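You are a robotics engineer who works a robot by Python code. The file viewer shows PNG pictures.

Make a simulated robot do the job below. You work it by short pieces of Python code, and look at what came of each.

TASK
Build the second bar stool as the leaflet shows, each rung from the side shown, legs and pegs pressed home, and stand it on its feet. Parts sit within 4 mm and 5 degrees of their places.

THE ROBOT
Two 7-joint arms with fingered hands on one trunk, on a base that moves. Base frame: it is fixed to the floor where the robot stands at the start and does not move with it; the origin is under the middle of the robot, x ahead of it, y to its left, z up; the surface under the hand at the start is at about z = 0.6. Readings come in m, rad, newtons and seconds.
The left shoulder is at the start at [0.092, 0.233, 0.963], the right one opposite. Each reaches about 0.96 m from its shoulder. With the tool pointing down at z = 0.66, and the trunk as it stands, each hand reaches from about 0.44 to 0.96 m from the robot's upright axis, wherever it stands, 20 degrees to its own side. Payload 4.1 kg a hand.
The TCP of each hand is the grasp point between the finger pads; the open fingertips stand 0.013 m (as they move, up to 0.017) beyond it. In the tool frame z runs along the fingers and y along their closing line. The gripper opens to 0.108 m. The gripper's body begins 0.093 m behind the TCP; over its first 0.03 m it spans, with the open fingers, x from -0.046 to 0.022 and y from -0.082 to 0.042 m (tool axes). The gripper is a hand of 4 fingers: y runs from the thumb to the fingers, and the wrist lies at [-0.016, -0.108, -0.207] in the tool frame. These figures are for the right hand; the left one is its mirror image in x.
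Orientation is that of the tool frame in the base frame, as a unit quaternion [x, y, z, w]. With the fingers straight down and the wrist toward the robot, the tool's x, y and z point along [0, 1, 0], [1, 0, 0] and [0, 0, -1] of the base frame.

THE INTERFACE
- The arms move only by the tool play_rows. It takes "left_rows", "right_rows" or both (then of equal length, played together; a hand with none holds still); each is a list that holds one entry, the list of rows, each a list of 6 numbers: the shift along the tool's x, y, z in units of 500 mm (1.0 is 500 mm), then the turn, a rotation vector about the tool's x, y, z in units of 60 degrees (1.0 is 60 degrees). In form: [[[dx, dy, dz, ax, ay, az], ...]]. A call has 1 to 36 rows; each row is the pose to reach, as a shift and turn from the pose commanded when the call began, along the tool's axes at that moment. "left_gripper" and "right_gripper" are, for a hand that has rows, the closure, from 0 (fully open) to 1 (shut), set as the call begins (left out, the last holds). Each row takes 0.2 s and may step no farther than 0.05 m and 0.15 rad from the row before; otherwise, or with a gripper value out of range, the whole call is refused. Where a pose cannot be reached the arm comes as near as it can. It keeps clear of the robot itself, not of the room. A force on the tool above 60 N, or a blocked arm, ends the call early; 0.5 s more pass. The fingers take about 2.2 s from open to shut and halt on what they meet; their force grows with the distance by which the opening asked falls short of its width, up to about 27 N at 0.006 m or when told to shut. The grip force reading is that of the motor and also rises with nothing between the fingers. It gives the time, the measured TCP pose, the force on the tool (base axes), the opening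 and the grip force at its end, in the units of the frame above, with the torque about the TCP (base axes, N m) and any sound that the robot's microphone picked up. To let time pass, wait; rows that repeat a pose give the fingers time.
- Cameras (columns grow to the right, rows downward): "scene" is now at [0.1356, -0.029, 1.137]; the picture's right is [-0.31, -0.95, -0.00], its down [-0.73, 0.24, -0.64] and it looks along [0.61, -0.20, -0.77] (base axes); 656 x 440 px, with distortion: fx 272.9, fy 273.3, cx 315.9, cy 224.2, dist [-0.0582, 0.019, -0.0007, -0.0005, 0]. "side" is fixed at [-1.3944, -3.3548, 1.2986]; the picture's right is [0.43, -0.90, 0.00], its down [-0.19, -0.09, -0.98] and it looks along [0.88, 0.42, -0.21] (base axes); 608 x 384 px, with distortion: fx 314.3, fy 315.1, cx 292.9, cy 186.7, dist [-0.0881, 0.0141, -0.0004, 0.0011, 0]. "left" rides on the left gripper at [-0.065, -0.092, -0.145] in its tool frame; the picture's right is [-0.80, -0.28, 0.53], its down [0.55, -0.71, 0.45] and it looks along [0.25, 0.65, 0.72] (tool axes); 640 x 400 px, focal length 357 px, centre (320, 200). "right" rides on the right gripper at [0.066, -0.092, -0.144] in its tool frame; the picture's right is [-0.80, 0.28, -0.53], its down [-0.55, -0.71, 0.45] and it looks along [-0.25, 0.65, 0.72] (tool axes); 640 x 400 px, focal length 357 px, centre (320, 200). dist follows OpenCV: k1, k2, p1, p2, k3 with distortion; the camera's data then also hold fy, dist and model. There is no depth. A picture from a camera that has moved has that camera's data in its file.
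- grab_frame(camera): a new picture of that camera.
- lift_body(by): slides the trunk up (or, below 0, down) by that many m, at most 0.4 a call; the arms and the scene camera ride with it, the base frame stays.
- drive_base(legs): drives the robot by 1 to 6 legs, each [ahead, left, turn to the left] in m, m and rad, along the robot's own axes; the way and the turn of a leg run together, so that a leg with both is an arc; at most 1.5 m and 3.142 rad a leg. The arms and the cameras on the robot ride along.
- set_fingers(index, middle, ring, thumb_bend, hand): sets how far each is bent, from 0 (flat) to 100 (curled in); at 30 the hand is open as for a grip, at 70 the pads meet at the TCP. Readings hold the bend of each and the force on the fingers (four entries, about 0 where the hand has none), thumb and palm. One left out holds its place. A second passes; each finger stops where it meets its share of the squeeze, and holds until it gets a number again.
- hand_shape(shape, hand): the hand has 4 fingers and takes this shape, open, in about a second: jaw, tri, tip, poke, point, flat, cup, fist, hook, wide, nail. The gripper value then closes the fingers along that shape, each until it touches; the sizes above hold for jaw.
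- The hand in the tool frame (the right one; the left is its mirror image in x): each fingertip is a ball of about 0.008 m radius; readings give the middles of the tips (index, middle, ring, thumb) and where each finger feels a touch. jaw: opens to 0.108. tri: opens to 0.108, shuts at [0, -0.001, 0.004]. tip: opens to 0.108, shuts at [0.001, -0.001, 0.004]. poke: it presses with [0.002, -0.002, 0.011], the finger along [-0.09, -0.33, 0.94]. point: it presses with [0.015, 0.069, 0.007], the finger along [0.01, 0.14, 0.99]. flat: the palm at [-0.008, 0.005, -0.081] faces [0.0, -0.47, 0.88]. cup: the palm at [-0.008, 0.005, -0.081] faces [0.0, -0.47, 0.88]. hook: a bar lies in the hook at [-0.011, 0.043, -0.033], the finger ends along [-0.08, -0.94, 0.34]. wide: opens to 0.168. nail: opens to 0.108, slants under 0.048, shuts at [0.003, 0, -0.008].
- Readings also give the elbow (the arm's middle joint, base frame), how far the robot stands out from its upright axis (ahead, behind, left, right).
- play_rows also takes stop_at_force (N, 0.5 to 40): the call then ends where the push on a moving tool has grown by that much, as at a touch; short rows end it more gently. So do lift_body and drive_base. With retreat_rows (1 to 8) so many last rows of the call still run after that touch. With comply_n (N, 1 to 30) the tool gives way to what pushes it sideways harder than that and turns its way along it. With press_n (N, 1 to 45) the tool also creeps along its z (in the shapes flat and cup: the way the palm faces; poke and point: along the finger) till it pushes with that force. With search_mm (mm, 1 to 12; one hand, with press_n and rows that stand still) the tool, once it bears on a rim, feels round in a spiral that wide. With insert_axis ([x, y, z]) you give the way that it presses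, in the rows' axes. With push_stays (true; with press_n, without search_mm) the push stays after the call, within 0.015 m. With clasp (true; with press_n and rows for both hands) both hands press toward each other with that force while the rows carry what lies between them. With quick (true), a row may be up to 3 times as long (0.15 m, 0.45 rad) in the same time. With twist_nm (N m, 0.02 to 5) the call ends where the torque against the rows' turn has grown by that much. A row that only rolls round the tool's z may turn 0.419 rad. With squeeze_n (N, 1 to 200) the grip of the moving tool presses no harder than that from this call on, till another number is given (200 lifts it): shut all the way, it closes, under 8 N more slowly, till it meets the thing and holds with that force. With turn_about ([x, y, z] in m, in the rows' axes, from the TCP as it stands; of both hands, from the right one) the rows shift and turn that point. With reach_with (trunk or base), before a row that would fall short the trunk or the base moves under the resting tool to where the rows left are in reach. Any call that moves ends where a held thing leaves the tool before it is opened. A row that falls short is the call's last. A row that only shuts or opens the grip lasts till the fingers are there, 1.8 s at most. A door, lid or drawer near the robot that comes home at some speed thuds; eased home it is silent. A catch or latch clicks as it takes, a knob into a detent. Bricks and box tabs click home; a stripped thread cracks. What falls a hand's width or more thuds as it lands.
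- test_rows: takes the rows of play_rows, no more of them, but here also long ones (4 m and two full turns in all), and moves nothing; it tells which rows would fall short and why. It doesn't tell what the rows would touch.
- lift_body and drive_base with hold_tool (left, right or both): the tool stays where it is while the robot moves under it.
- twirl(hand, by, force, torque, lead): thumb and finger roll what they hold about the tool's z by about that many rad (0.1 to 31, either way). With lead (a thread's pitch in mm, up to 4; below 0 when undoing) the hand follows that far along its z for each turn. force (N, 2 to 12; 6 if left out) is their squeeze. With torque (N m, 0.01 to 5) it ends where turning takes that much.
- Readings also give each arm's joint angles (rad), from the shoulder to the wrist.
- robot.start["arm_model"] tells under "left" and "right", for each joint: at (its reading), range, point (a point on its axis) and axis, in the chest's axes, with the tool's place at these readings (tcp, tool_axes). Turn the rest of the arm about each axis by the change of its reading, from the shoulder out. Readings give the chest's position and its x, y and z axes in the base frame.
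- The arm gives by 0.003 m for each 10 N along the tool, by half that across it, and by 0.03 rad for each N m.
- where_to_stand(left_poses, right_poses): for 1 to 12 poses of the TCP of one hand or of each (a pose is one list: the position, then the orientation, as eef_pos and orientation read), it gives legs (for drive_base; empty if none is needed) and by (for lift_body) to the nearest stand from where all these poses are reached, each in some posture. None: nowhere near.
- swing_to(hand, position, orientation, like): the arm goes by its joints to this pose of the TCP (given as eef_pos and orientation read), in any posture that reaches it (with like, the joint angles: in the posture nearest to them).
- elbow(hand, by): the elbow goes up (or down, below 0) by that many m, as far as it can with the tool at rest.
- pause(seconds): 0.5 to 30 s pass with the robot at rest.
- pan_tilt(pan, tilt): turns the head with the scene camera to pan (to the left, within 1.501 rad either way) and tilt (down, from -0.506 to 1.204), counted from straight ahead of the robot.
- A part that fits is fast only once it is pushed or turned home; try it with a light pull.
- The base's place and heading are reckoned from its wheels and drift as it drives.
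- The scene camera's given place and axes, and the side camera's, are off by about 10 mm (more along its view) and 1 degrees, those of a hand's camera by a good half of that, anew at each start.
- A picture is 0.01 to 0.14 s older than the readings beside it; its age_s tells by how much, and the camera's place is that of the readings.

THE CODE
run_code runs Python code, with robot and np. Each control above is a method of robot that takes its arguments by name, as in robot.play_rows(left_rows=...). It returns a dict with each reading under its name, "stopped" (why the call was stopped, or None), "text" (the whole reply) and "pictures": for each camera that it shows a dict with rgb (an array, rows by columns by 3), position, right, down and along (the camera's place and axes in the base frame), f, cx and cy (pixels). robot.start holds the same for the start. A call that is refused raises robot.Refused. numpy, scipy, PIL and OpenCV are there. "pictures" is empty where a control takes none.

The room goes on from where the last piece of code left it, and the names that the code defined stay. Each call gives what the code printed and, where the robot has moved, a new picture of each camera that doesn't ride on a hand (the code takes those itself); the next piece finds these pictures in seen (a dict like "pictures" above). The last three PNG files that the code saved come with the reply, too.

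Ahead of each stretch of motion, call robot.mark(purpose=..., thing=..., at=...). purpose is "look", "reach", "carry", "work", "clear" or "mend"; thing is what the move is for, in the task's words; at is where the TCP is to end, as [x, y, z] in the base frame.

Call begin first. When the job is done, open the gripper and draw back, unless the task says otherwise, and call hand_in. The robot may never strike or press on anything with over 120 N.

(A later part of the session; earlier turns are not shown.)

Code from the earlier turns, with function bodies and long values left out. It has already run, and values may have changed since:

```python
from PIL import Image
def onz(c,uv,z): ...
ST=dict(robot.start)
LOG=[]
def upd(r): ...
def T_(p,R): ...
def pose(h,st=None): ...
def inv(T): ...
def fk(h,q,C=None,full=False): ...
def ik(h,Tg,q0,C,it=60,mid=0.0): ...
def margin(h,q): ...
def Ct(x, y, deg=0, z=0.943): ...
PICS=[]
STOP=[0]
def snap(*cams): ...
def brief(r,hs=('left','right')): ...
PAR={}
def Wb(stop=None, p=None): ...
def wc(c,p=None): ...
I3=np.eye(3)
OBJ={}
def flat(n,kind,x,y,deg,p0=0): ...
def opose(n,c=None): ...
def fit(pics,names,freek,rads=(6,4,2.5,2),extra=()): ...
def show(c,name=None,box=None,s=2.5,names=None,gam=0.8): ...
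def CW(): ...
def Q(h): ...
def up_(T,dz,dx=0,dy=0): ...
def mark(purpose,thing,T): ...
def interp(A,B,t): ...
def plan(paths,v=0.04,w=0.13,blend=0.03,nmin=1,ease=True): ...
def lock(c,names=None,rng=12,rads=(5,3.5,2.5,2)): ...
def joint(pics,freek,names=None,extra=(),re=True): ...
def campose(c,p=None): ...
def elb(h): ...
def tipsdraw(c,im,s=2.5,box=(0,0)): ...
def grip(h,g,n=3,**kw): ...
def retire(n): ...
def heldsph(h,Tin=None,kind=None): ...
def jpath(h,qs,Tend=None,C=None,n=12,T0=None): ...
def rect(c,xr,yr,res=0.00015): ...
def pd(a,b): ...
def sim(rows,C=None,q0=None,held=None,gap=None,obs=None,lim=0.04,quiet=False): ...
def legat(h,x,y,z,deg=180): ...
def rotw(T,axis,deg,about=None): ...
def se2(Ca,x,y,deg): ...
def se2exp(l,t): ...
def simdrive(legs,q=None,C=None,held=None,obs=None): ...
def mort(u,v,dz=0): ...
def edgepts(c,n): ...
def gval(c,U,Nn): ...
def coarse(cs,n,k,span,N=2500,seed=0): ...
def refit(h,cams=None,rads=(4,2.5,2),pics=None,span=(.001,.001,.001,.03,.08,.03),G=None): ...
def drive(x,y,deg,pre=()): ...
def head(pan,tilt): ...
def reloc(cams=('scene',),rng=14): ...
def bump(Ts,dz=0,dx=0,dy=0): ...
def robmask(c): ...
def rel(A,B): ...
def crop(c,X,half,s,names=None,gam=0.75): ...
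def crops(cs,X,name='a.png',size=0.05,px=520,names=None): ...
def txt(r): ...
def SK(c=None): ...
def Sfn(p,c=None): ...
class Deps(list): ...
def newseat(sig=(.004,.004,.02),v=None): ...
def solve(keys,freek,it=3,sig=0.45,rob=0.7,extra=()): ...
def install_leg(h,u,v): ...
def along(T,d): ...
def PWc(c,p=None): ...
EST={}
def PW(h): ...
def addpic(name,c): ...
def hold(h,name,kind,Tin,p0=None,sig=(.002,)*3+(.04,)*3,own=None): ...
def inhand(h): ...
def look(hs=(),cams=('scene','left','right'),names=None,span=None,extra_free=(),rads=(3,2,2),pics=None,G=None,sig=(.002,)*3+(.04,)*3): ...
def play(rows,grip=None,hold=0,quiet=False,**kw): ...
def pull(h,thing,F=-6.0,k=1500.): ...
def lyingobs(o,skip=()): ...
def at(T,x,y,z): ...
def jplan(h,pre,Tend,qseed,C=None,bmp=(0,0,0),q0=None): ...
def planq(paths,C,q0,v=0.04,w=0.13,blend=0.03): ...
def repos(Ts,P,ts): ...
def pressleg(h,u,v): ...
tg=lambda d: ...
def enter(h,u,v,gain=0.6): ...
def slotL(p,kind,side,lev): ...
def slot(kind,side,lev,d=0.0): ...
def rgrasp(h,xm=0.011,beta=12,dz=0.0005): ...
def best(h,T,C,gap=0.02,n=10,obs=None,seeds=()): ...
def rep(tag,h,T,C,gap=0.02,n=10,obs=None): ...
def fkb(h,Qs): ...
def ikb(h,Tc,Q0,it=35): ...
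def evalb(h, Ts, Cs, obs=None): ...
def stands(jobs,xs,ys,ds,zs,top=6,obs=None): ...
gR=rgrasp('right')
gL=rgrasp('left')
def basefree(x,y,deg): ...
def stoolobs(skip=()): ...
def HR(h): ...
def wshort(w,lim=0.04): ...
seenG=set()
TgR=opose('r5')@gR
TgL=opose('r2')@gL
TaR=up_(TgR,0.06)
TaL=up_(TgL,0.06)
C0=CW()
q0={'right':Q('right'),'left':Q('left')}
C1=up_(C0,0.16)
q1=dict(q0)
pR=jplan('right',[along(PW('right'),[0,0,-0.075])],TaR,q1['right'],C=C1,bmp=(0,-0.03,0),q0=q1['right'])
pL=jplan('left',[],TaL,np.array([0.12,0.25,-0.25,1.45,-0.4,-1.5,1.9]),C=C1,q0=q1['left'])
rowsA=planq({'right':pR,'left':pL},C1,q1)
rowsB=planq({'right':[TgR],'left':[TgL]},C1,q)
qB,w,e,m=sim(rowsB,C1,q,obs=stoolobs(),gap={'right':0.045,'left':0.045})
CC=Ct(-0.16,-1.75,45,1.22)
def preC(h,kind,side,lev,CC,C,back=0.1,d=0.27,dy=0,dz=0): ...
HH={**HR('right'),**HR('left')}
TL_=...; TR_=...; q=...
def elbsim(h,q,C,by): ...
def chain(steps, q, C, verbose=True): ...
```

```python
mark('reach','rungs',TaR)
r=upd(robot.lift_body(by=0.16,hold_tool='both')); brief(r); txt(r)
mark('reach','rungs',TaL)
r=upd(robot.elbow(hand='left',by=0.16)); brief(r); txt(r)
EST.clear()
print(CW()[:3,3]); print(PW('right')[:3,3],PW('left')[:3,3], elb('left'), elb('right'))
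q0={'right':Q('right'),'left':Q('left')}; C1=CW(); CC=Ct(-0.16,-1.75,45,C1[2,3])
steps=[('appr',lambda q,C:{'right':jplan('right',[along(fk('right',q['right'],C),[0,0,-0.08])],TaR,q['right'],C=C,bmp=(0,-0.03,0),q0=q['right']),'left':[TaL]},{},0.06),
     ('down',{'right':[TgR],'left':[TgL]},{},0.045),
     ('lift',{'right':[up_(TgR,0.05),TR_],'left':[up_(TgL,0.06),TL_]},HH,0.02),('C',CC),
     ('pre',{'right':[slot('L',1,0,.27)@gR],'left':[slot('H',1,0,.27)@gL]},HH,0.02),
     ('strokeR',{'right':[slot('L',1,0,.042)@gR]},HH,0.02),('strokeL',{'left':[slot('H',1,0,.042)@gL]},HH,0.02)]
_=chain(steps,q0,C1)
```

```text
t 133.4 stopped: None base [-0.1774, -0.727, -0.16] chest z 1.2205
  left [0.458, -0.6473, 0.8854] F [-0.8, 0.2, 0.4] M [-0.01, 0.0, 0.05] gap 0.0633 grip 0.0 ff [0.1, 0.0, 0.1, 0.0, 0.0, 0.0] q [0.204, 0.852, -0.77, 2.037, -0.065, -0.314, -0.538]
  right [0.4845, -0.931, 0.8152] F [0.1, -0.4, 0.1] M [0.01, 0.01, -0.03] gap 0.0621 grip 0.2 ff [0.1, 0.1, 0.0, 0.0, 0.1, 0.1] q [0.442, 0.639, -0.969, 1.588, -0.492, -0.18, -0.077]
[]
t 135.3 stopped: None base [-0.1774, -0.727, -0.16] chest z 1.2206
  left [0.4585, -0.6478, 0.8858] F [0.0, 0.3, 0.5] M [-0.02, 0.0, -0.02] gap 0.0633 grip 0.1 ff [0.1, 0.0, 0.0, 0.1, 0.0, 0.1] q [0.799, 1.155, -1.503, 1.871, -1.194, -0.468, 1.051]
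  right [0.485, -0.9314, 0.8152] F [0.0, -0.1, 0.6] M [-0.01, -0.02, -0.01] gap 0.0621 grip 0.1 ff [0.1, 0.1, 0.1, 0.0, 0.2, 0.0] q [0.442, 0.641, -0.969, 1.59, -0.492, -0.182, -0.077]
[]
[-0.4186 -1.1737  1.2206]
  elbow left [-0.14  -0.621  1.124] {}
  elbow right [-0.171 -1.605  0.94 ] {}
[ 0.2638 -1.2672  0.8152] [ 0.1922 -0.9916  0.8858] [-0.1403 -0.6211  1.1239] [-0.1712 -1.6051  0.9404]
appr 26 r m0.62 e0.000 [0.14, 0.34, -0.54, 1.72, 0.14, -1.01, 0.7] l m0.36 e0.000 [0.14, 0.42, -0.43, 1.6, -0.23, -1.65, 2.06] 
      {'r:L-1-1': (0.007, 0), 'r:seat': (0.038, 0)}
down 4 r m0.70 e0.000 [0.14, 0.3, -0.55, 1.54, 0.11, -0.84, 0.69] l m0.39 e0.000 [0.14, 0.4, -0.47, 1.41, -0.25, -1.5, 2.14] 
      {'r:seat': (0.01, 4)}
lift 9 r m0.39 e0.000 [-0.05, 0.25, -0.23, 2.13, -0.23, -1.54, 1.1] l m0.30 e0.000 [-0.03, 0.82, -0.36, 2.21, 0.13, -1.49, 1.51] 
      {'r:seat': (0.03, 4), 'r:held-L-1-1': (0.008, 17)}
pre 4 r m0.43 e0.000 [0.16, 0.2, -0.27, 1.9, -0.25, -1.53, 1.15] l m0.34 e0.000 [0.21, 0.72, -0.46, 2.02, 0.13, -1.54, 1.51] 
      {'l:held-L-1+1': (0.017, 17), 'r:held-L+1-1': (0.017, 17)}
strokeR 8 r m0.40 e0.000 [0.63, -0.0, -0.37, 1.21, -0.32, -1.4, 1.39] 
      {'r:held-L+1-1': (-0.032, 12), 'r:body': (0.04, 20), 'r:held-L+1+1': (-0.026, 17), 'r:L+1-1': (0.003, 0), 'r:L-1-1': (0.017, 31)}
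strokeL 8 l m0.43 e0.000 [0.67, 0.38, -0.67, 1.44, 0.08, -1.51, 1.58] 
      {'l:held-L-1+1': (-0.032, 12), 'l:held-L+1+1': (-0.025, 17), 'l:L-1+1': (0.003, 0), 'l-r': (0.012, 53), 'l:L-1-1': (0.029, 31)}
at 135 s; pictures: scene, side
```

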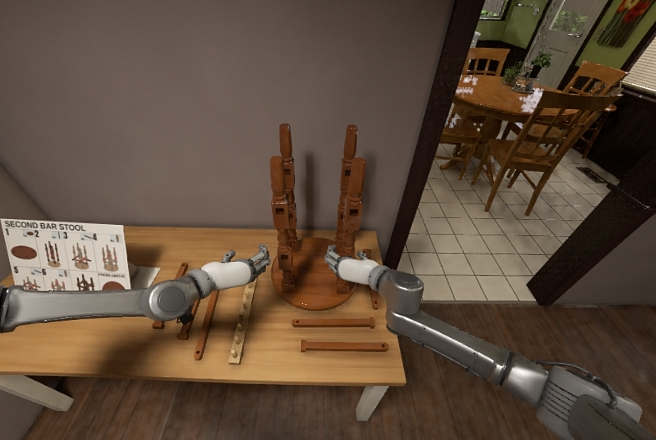

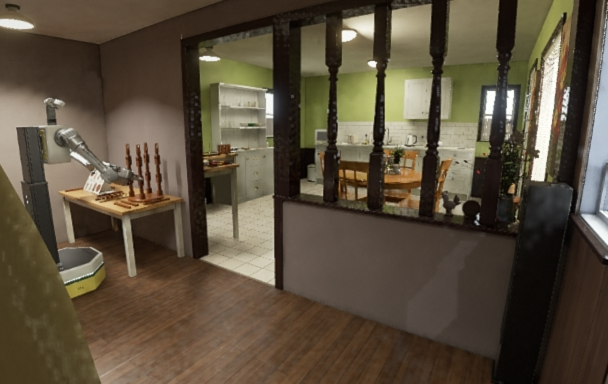

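```python
pR=jplan('right',[along(PW('right'),[0,0,-0.08])],TaR,Q('right'),bmp=(0,-0.03,0))
rowsA=plan({'right':pR,'left':[TaL]}); q,w,e,m=sim(rowsA,obs=stoolobs())
mark('reach','rungs',TaR)
r=play(rowsA,{'left':0.58})
cs=snap('scene','left','right')
sd=fit(cs,None,['r5','r2','r6','r3','r1'],(5,3,2))
for n in('r5','r2'): print(n,PAR[n].round(4),sd[n].round(4))
print([(PAR['pic%d'%c['id']]*1000).round(1) for c in cs])
show(cs[1],'a.png',s=1.8); show(cs[2],'b.png',s=1.8)
```

```text
sim right 26 rows err 0.0001 margin 0.63 [ 0.14  0.33 -0.54  1.72  0.14 -1.02  0.7 ] elb [-0.27 -1.52  0.86]
  sim left 26 rows err 0.0001 margin 0.36 [ 0.14  0.42 -0.43  1.6  -0.23 -1.65  2.06] elb [-0.27 -0.79  0.87]
    {'r:L-1-1': (0.007, 0, 0), 'r:seat': (0.038, 0, 25)}
t 140.7 stopped: None base [-0.1774, -0.727, -0.16] chest z 1.221
  right [0.363, -0.977, 0.6768] F [-0.9, 0.3, -0.9] M [0.02, 0.01, 0.02] gap 0.0621 grip 0.2 ff [0.0, 0.0, 0.1, 0.0, 0.1, 0.0] q [0.134, 0.332, -0.539, 1.731, 0.134, -1.023, 0.703]
  left [0.4211, -0.4126, 0.6763] F [-0.1, -0.2, -0.2] M [0.0, 0.02, 0.02] gap 0.0465 grip 0.0 ff [0.1, 0.0, 0.0, 0.1, 0.1, 0.0] q [0.133, 0.417, -0.421, 1.597, -0.23, -1.649, 2.053]
  err right [ 2.7 -1.1 -0.8 -2.9 -4.9  2.7]
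  err left [ 0.4  0.8 -0.3  2.9 -3.8 -0.4]
[]
pics [(80, 'scene'), (81, 'left'), (82, 'right')]
median resid 0.20 px 1332
r5 [ 0.1536 -1.3528  1.5938] [0.0003 0.0003 0.0021]
r2 [ 0.0985 -0.7646  0.0002] [0.0004 0.0004 0.0015]
[array([-0. ,  0.1, -0.4, -0.2,  0.3,  0.1]), array([ 1.5, -0.4, -1.8,  4.2,  1.7,  3.3]), array([-1.3,  0.5, -2. ,  2. ,  0.8, -0.3])]
at 141 s; pictures: scene, side, a.png, b.png
```

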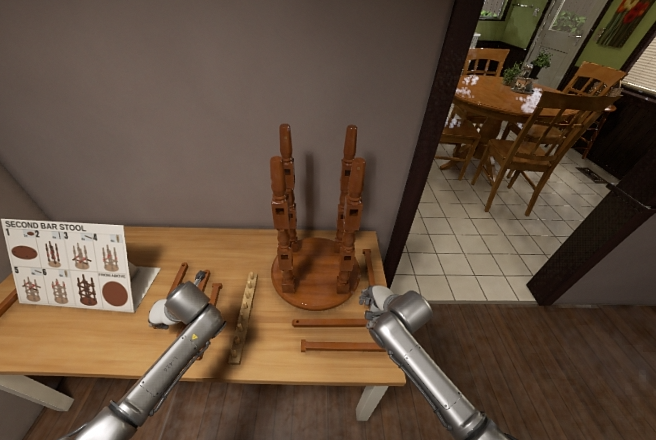

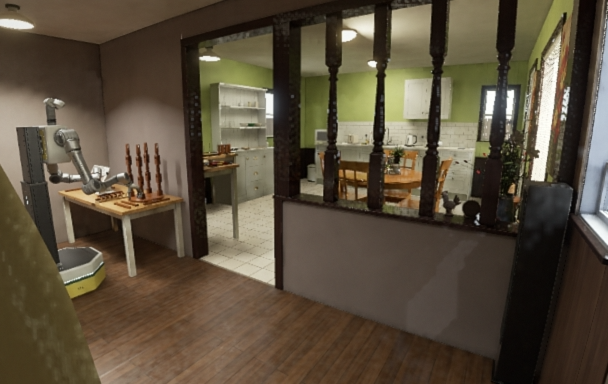

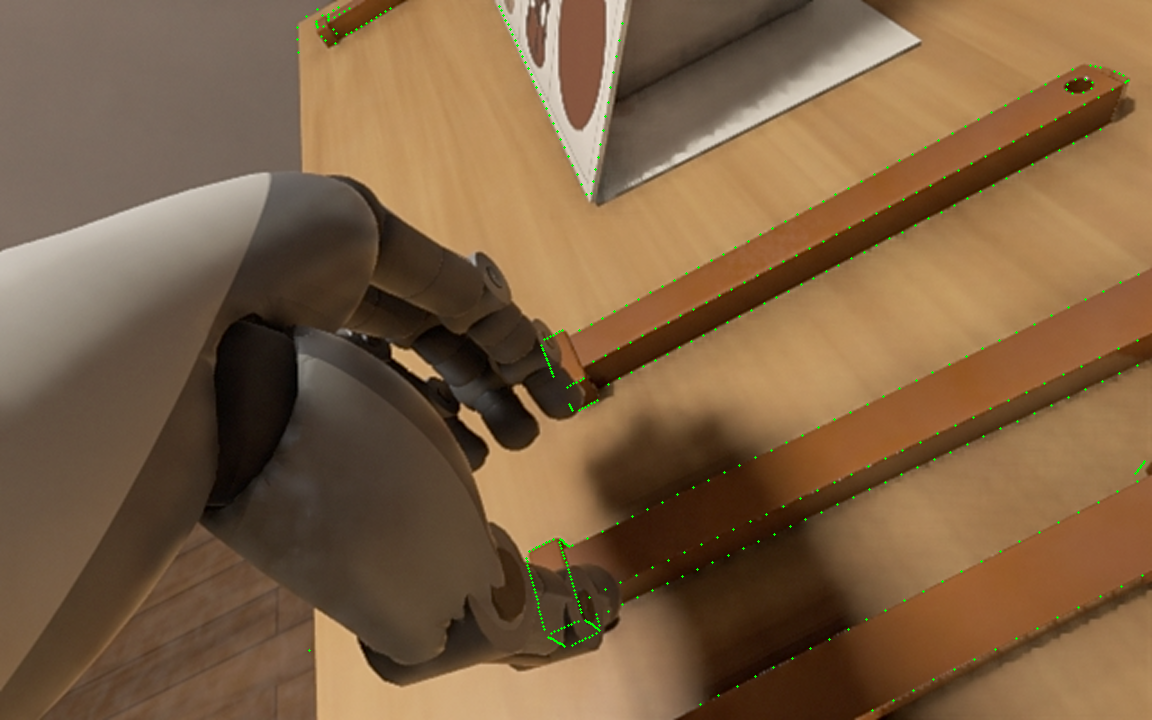

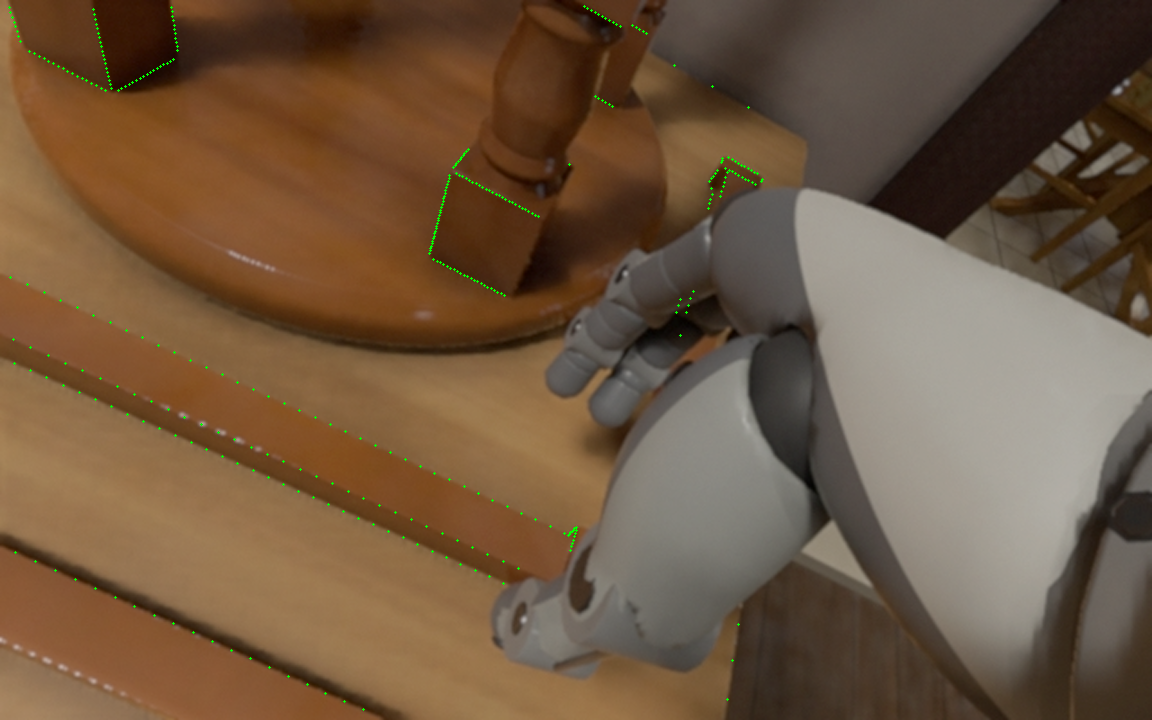

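```python
for h,c in(('left',cs[1]),('right',cs[2])): print(h,PWc(c)[:3,3],PW(h)[:3,3],(Wb()@pose(h))[:3,3])
TgR=opose('r5')@gR; TgL=opose('r2')@gL
mark('reach','rungs',TgR)
r=upd(robot.elbow(hand='right',by=0.10)); brief(r,('right',)); EST.pop('right',None)
rows=plan({'right':[TgR],'left':[TgL]},v=0.025); sim(rows,obs=stoolobs(),gap={'right':.045})
r=play(rows,{'right':0.58},stop_at_force=6) if False else play(rows,{'right':0.58})
cs=snap('scene','left','right')
sd=fit(cs,None,[],(4,2.5,2))
for h,c,T in(('left',cs[1],TgL),('right',cs[2],TgR)): print(h,rel(T,PWc(c)),rel(T,PW(h)))
Image.fromarray(np.hstack([tipsdraw(c,show(c,s=1.4),1.4) for c in cs[1:]])).save('a.png')
```

```text
left [ 0.1177 -0.7651  0.6772] [ 0.1177 -0.7651  0.6772] [ 0.1175 -0.7654  0.6763]
right [ 0.1486 -1.3305  0.6773] [ 0.1486 -1.3305  0.6773] [ 0.1507 -1.3318  0.6768]
t 142.1 stopped: None base [-0.1774, -0.727, -0.16] chest z 1.2215
  right [0.3622, -0.9746, 0.6764] F [-0.1, 0.2, -0.4] M [0.01, 0.01, 0.02] gap 0.0621 grip 0.0 ff [0.0, 0.1, 0.1, 0.0, 0.1, 0.0] q [0.433, 0.733, -1.133, 1.742, 0.112, -0.855, 1.408]
  sim right 4 rows err 0.0001 margin 0.82 [ 0.4   0.65 -1.14  1.53  0.04 -0.71  1.41] elb [-0.19 -1.61  0.93]
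  sim left 4 rows err 0.0001 margin 0.38 [ 0.15  0.39 -0.46  1.4  -0.25 -1.5   2.14] elb [-0.27 -0.8   0.87]
    {'r:seat': (0.01, 4, 3), 'l:table': (0.026, 5, 3), 'r:table': (0.026, 5, 3)}
t 143.3 stopped: None base [-0.1774, -0.727, -0.16] chest z 1.2206
  right [0.3664, -0.9793, 0.6152] F [0.5, -0.5, 1.7] M [-0.03, -0.08, 0.01] gap 0.0464 grip 0.0 ff [0.1, 1.7, 0.0, 0.0, 0.0, 0.1] q [0.403, 0.651, -1.143, 1.536, 0.044, -0.709, 1.419]
  left [0.422, -0.4093, 0.6163] F [0.3, 0.8, -0.3] M [-0.06, -0.01, 0.03] gap 0.0466 grip 0.1 ff [0.3, 0.0, 0.1, 0.0, 0.1, 0.0] q [0.138, 0.387, -0.447, 1.412, -0.251, -1.491, 2.128]
  err right [-1.3  0.2  0.8 -3.2 -1.8 -3.1]
  err left [ 0.1 -2.6 -0.3  7.4  0.6 -3.1]
[]
pics [(83, 'scene'), (84, 'left'), (85, 'right')]
median resid 0.20 px 1133
left [-0.16  2.99 -0.94  0.29 -0.   -0.22] [-0.16  2.99 -0.94  0.29 -0.   -0.22]
right [ 0.05 -0.85 -0.22  0.11  0.12  0.03] [ 0.05 -0.85 -0.22  0.11  0.12  0.03]
at 143 s; pictures: scene, side, a.png
```

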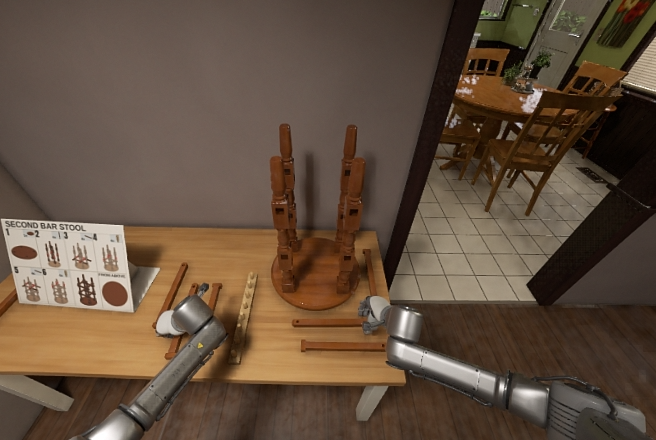

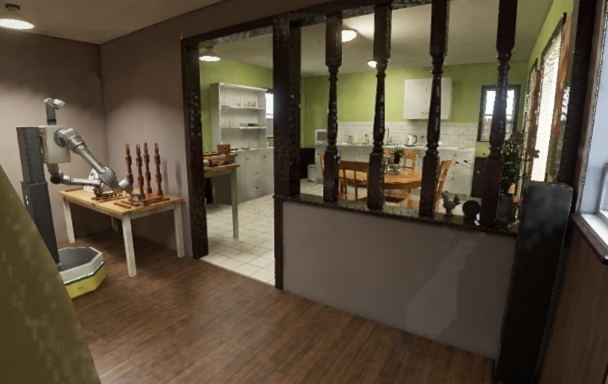

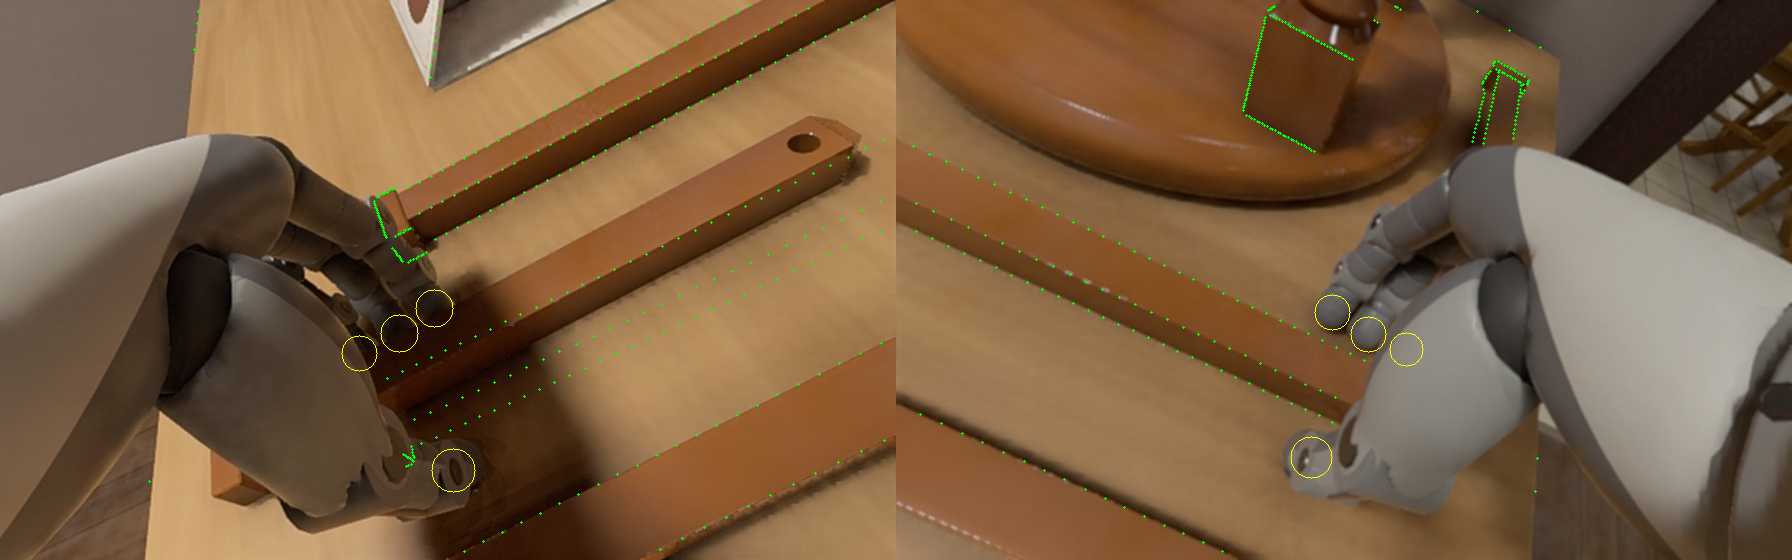

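```python
a=show(PICS[80],box=(120,240,280,380),s=5,names=[]); b=show(PICS[83],box=(120,240,280,380),s=5,names=[])
Image.fromarray(np.hstack([a,b])).save('a.png')
show(PICS[84],'b.png',s=2.2,names=[],gam=0.6); show(PICS[81],'c.png',s=2.2,names=[],gam=0.6)
print(LOG[-1]['text'])
```

```text
time: 143.3
left_eef_pos: [0.422, -0.4093, 0.6163]
left_orientation: [0.078, 0.991, -0.012, 0.105]
left_ft_force: [0.3, 0.8, -0.3]
left_moment: [-0.06, -0.01, 0.03]
left_finger_gap: 0.0466
left_gripper_force: 0.1
left_shape: jaw
left_bend: [53.0, 53.0, 53.0, 53.0]
left_finger forces: [0.3, 0.0, 0.1, 0.0, 0.1, 0.0]
left_fingertips: [[-0.009, 0.031, 0.0037], [0.0096, 0.0309, 0.0042], [0.0279, 0.0306, 0.0001], [0.0036, -0.0313, 0.003]]
left_joint angles: [0.138, 0.387, -0.447, 1.412, -0.251, -1.491, 2.128]
left_elbow: [0.0318, -0.3895, 0.8701]
right_eef_pos: [0.3664, -0.9793, 0.6152]
right_orientation: [0.749, 0.654, 0.08, -0.071]
right_ft_force: [0.5, -0.5, 1.7]
right_moment: [-0.03, -0.08, 0.01]
right_finger_gap: 0.0464
right_gripper_force: 0.0
right_shape: jaw
right_bend: [54.0, 53.0, 53.0, 52.0]
right_finger forces: [0.1, 1.7, 0.0, 0.0, 0.0, 0.1]
right_fingertips: [[0.0085, 0.0293, 0.0047], [-0.0102, 0.0297, 0.0041], [-0.0278, 0.0309, -0.0004], [-0.0033, -0.0309, 0.003]]
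right_touch: [-, [-0.0146, 0.0287, 0.0121], -, -]
right_joint angles: [0.403, 0.651, -1.143, 1.536, 0.044, -0.709, 1.419]
right_elbow: [-0.0176, -1.1977, 0.9331]
left joints allow a turn about the tool's z of: [6.283, -1.92]
right joints allow a turn about the tool's z of: [2.793, -2.269]
trunk travel left (down, up): [-0.728, 0.212]
robot x, y, heading: [-0.1774, -0.727, -0.16]
stands out: [0.647, 0.289, 0.48, 0.518]
chest position: [-0.1749, -0.7283, 1.2206]
chest axes: [[0.9871, -0.1603, -0.0028], [0.1603, 0.9871, -0.0001], [0.0028, -0.0003, 1.0]]
head pan, tilt: [-0.002, 0.721]
stops so far: 1
at 143 s; pictures: a.png, b.png, c.png
```

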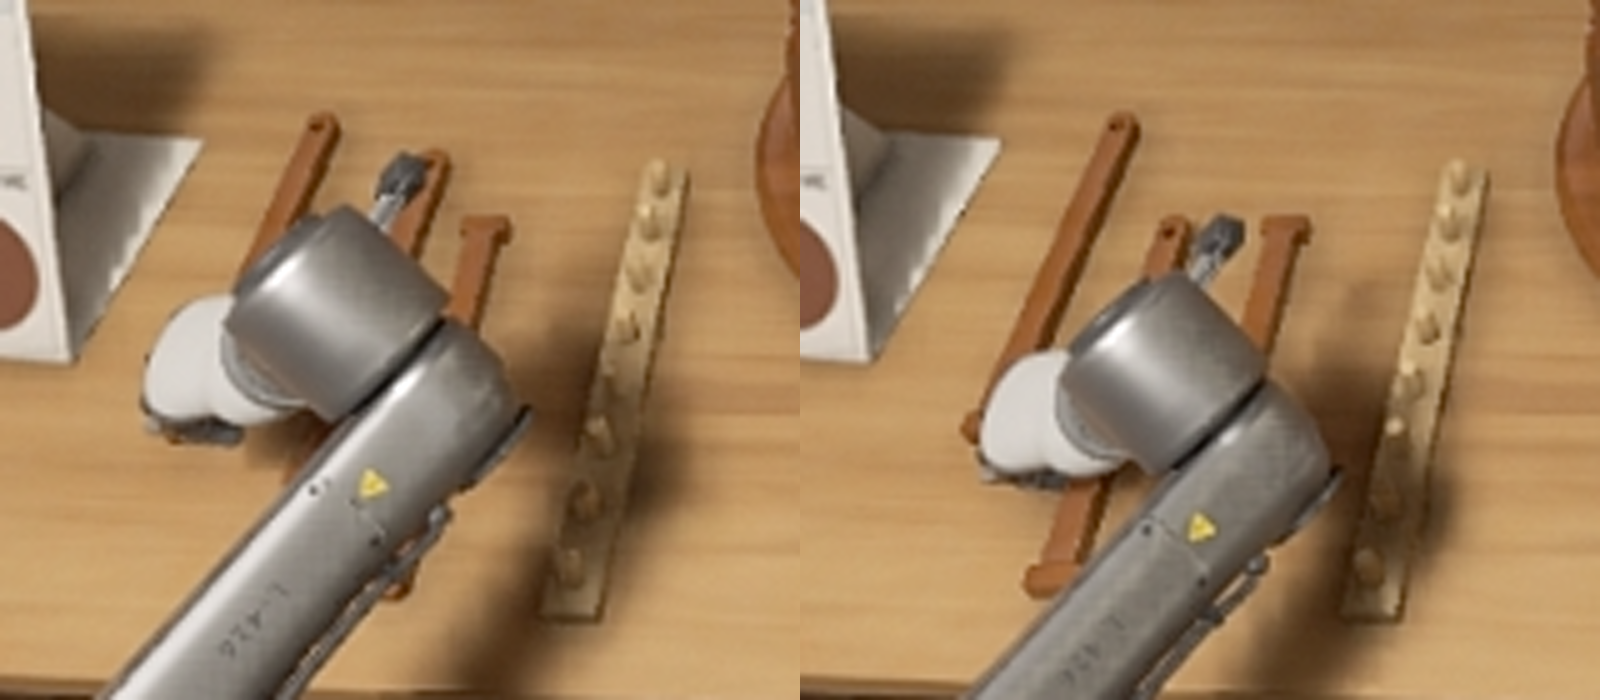

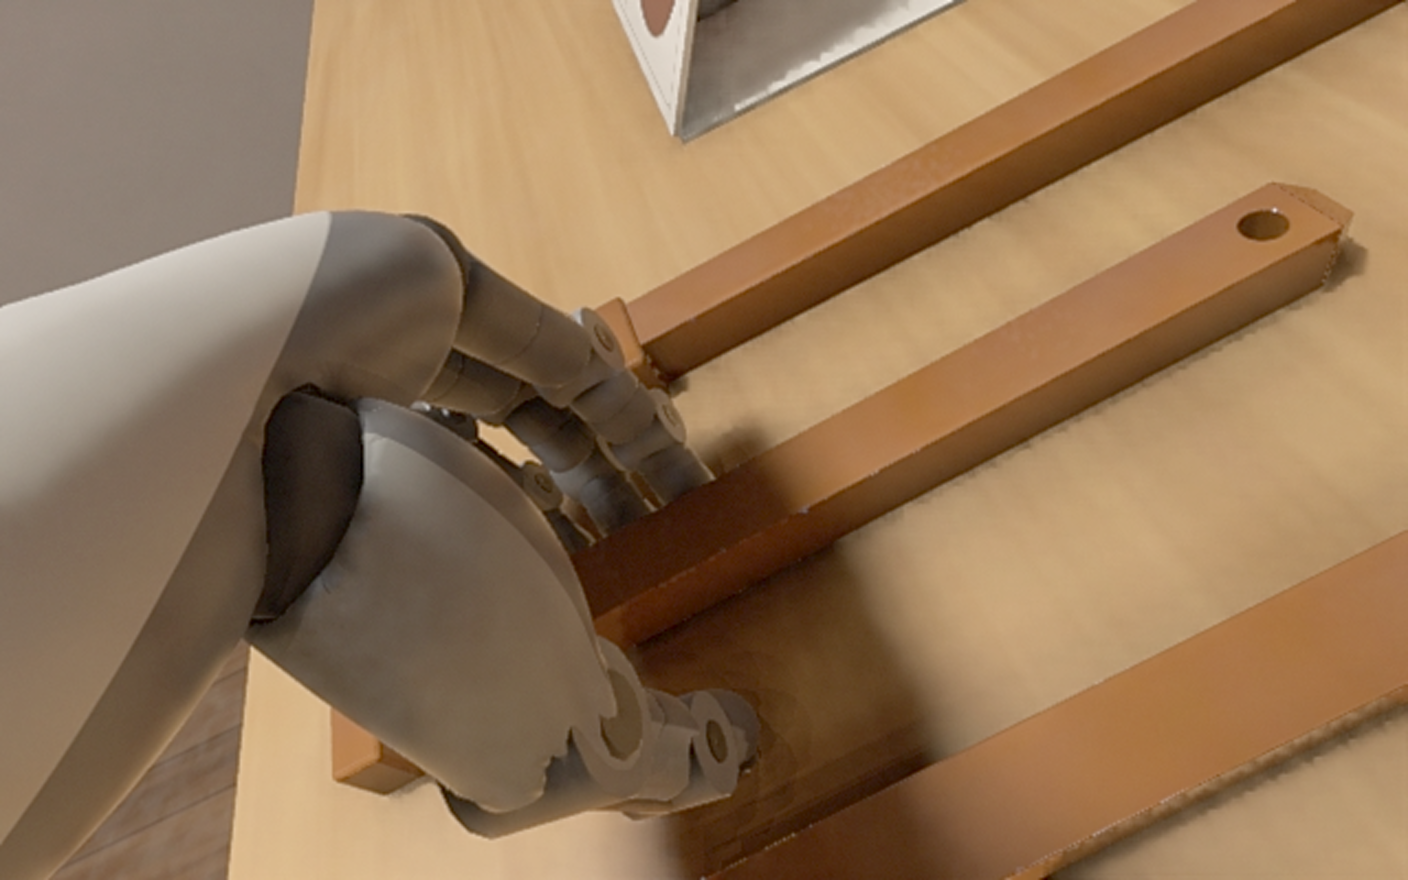

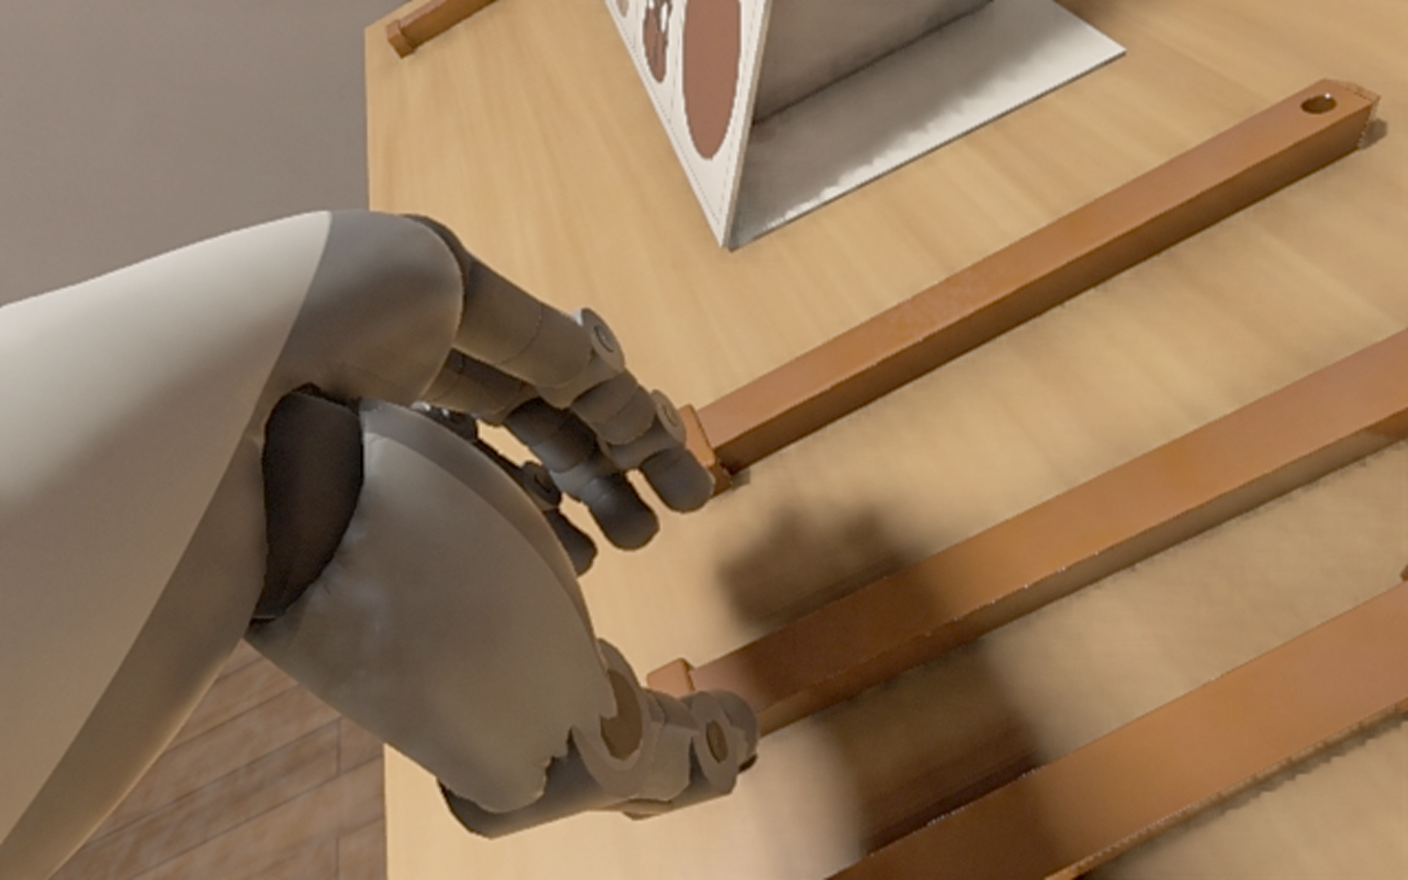

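```python
for r in LOG[-3:]: print(r['time'],r['left_eef_pos'],r['left_orientation'],r['left_ft_force'],r['left_finger_gap'],r['left_joint angles'])
c=wc(PICS[84]); P=onz(c,np.array([1263/2.2,225/2.2]),0.6197); print('hole',P)
r2old=opose('r2').copy()
OBJ['r2']['p1']=83
flat('r2b','rung',P[0]-0.2333,P[1]-0.0,0.0,p0=83)
print(coarse([PICS[84],PICS[83]],'r2b','r2b',[.004,.01,.05],2000))
sd=fit([PICS[83],PICS[84],PICS[85]],None,['r2b'],(4,2.5,2)); print(PAR['r2b'],sd['r2b'])
print(rel(TgL,PWc(PICS[84])))
Ttool=PWc(PICS[84]); print('tips in old rung frame',((np.array(ST['left_fingertips'])@Ttool[:3,:3].T+Ttool[:3,3]-r2old[:3,3])@r2old[:3,:3]*1000).round(1))
Tn=opose('r2b'); print('tips in new rung frame',((np.array(ST['left_fingertips'])@Ttool[:3,:3].T+Ttool[:3,3]-Tn[:3,3])@Tn[:3,:3]*1000).round(1))
Image.fromarray(tipsdraw(PICS[84],show(PICS[84],s=2.2,gam=0.6),2.2)).save('a.png')
print([(T[:3,3]*1000).round(1) for T in rows['left']])
```

```text
140.7 [0.4211, -0.4126, 0.6763] [0.082, 0.991, -0.01, 0.103] [-0.1, -0.2, -0.2] 0.0465 [0.133, 0.417, -0.421, 1.597, -0.23, -1.649, 2.053]
142.1 [0.4195, -0.4136, 0.6764] [0.083, 0.991, -0.007, 0.103] [0.1, -0.1, -0.8] 0.0465 [0.133, 0.419, -0.422, 1.599, -0.234, -1.649, 2.051]
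143.3 [0.422, -0.4093, 0.6163] [0.078, 0.991, -0.012, 0.105] [0.3, 0.8, -0.3] 0.0466 [0.138, 0.387, -0.447, 1.412, -0.251, -1.491, 2.128]
hole [ 0.2721 -0.7418  0.6197]
(np.float64(302.5822298077083), np.float64(436.45392868239014))
median resid 0.21 px 1268
[ 0.039  -0.7516  0.0426] [0.0003 0.0002 0.0011]
[-0.15  2.99 -0.87  0.29 -0.   -0.25]
tips in old rung frame [[ 28.9  34.    5.3]
 [ 10.8  33.8   1. ]
 [ -7.9  33.5   1.2]
 [ 16.6 -28.3   3.8]]
tips in new rung frame [[ 89.2  17.3   5.2]
 [ 71.1  17.9   0.9]
 [ 52.4  18.3   1.1]
 [ 74.3 -44.5   3.7]]
[array([ 116.4, -766.2,  664.3]), array([ 117.2, -765.4,  640.2]), array([ 117.7, -764.8,  624.1]), array([ 117.9, -764.6,  616. ])]
at 143 s; pictures: a.png
```

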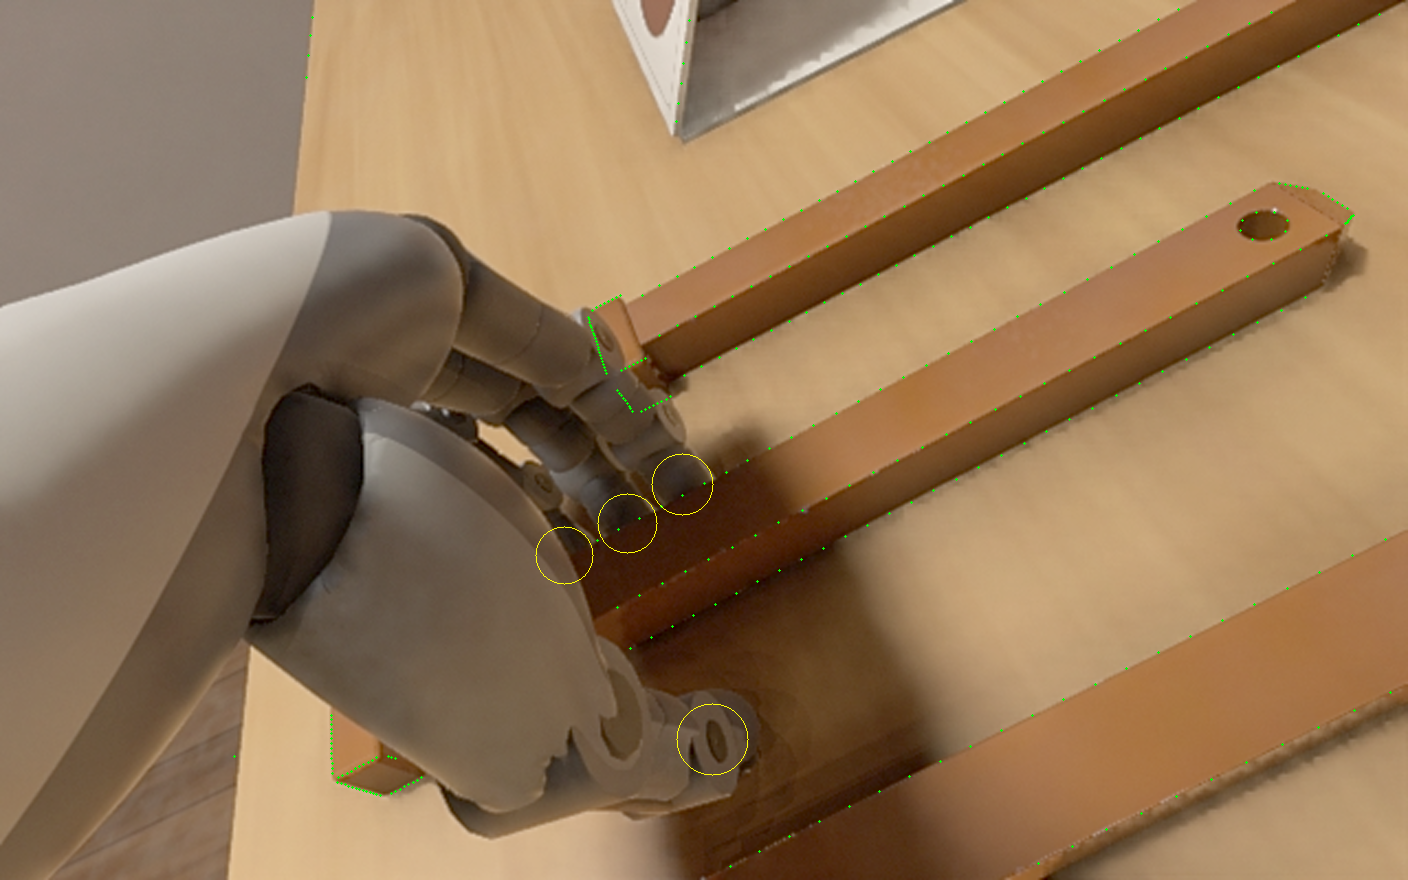

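```python
TgL=opose('r2b')@T_([0,0,0.0005],I3)@gL
EST['left']=('pic',PICS[84],STOP[0],pose('left')); EST['right']=('pic',PICS[85],STOP[0],pose('right'))
Tm=opose('r2b')@T_([0.035,0,0.004],I3)@gL
rows=plan({'left':[Tm,TgL]},v=0.025); sim(rows,obs=stoolobs())
mark('mend','rung',TgL)
r=play(rows)
cs=snap('scene','left','right')
sd=fit(cs,None,['r2b','r5'],(4,2.5,2)); print(PAR['r2b'],PAR['r5'])
for h,c,T in(('left',cs[1],opose('r2b')@gL),('right',cs[2],opose('r5')@gR)): print(h,rel(T,PWc(c)))
Image.fromarray(np.hstack([tipsdraw(c,show(c,s=1.4),1.4) for c in cs[1:]])).save('a.png')
```

```text
sim left 4 rows err 0.0001 margin 0.47 [ 0.01  0.41 -0.43  1.55 -0.29 -1.54  2.15] elb [-0.32 -0.79  0.86]
    {'l:table': (0.027, 5, 2)}
t 144.6 stopped: None base [-0.1774, -0.727, -0.16] chest z 1.2206
  left [0.3675, -0.3871, 0.617] F [0.4, 0.2, 0.4] M [-0.03, -0.04, 0.0] gap 0.0466 grip 0.1 ff [0.1, 0.0, 0.0, 0.0, 0.1, 0.0] q [0.003, 0.41, -0.431, 1.557, -0.286, -1.529, 2.154]
  err left [-2.1 -2.  -0.5 -0.5 -2.5  2.1]
[]
pics [(86, 'scene'), (87, 'left'), (88, 'right')]
median resid 0.18 px 1231
[ 0.0397 -0.7521  0.0492] [ 0.1539 -1.3519  1.5945]
left [-2.44  1.49 -1.03  0.06 -0.06  0.48]
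right [-0.87 -0.88 -0.38  0.07  0.09  0.11]
at 145 s; pictures: scene, side, a.png
```

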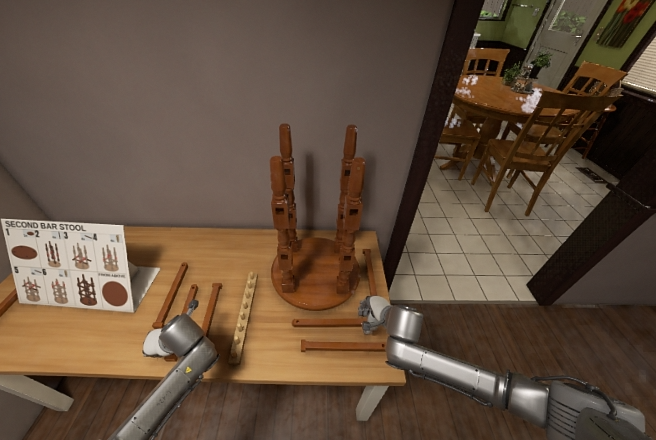

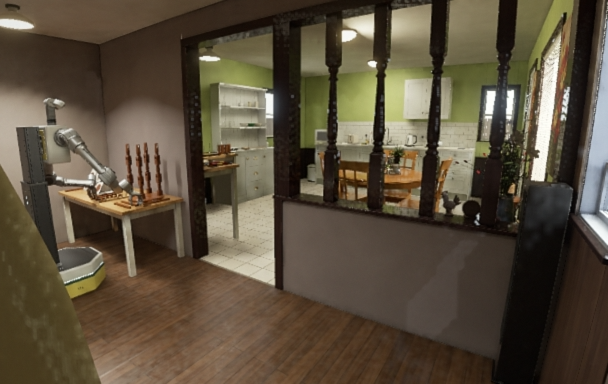

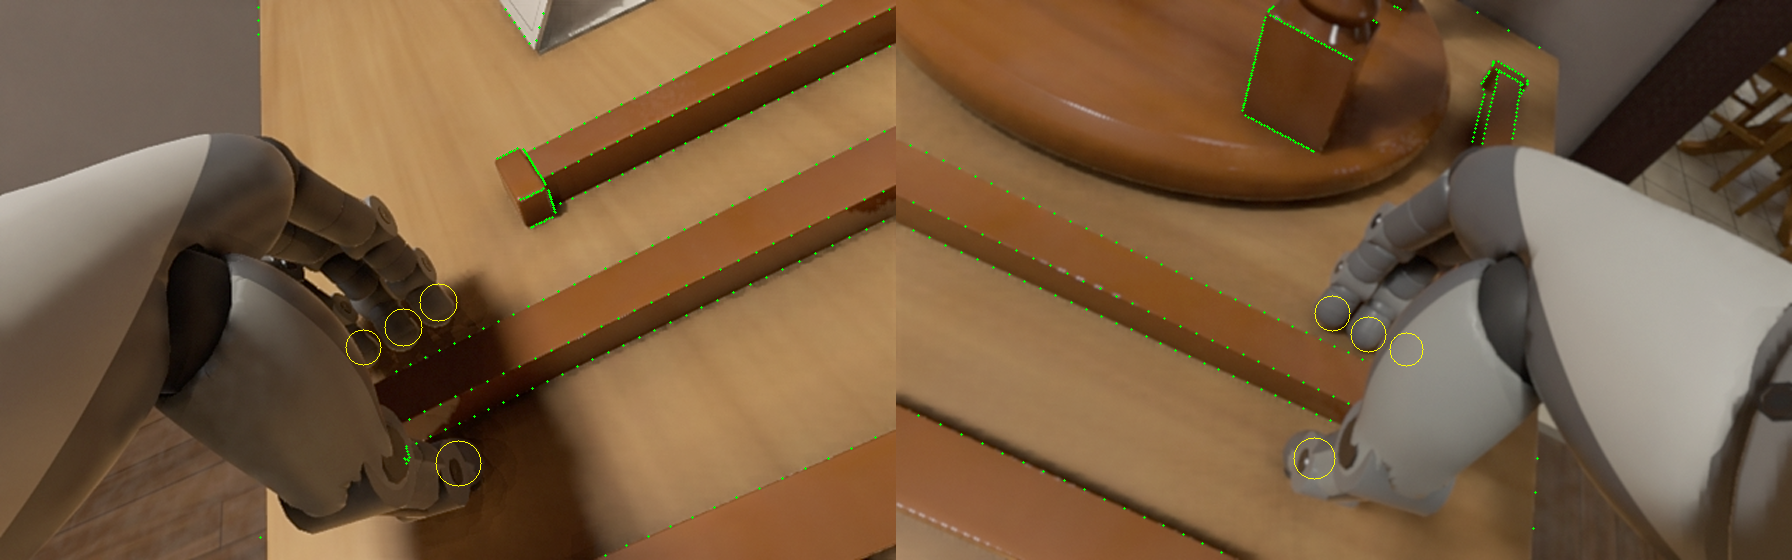

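```python
mark('reach','rungs',PW('right'))
r=play({'right':[up_(PW('right'),0.0006)]*5,'left':[PW('left')]*5},{'right':1.0,'left':1.0})
for h in('left','right'): print(h,ST[h+'_fingertips'],ST.get(h+'_touch'),ST[h+'_bend'])
GinR=inv(PW('right'))@opose('r5'); GinL=inv(PW('left'))@opose('r2b')
retire('r5'); retire('r2b')
hold('right','r5','rung',GinR); hold('left','r2','rung',GinL)
cs=look(('left','right'),span=[.002,.002,.002,.03,.02,.05])
for h,g in(('left',gL),('right',gR)): print(h,rel(inv(g),inhand(h)))
Image.fromarray(np.hstack([tipsdraw(c,show(c,s=1.4),1.4) for c in cs[1:]])).save('a.png')
```

```text
t 147.1 stopped: None base [-0.1774, -0.727, -0.16] chest z 1.2206
  right [0.3672, -0.9809, 0.6155] F [0.6, -0.7, 0.0] M [-0.01, -0.02, 0.01] gap 0.0101 grip 26.8 ff [14.1, 7.9, 4.4, 0.1, 26.3, 0.0] q [0.405, 0.653, -1.143, 1.534, 0.049, -0.71, 1.415]
  left [0.3678, -0.3873, 0.617] F [0.2, -0.5, -0.1] M [0.03, -0.04, -0.04] gap 0.0137 grip 26.9 ff [18.1, 9.0, 0.9, 0.1, 24.6, 0.1] q [0.003, 0.41, -0.431, 1.555, -0.286, -1.531, 2.152]
  err right [-2.9  1.6  1.3 -2.9 -1.7 -4.2]
  err left [ 0.4 -0.6  0.6  0.2 -3.5  0.3]
['left_mean force: [-0.23, 0.2, 0.02]', 'right_mean force: [-0.11, -0.04, 0.13]']
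left [[-0.003, 0.0112, 0.0038], [0.0104, 0.0098, 0.0042], [0.0271, 0.0131, -0.0005], [0.0014, -0.0204, 0.0027]] [[-0.0016, 0.0069, 0.0041], [0.0079, 0.0059, 0.0039], [0.0323, 0.0083, -0.0007], [0.0008, -0.0134, 0.0033]] [68.0, 69.0, 67.0, 61.0]
right [[0.0129, 0.0061, 0.0027], [-0.0091, 0.0075, 0.0042], [-0.0276, 0.0146, -0.0009], [-0.0005, -0.0215, 0.003]] [[0.0136, 0.0022, 0.004], [-0.0093, 0.0034, 0.0035], [-0.0278, 0.0099, 0.0005], [-0.0007, -0.0177, 0.0028]] [70.0, 70.0, 65.0, 59.0]
pics [(89, 'scene'), (90, 'left'), (91, 'right')]
median resid 0.17 px 1208
  inhand left change [ -1.5  -2.6   0.5  13.1  -6.6 -57.1] sd [ 1.   0.7  1.2 10.4 11.7  7. ]
  inhand right change [  1.1  -5.2   1.7 -19.3   2.6 -56.1] sd [ 0.7  0.7  1.5  9.9 19.5  9.4]
  pic d [array([-0.3,  0. , -0.2, -0.3,  0.6,  0.2]), array([ 1.6, -0.9, -0.5,  0.1,  0.3, -0.4]), array([-0.7,  0.3, -1.1, -0.5, -0.9,  1.9])]
left [-0.26 -5.79 -1.54 -1.45 -0.38  3.53]
right [ 2.95  4.22 -1.76 -1.87 -0.    2.92]
at 147 s; pictures: scene, side, a.png
```

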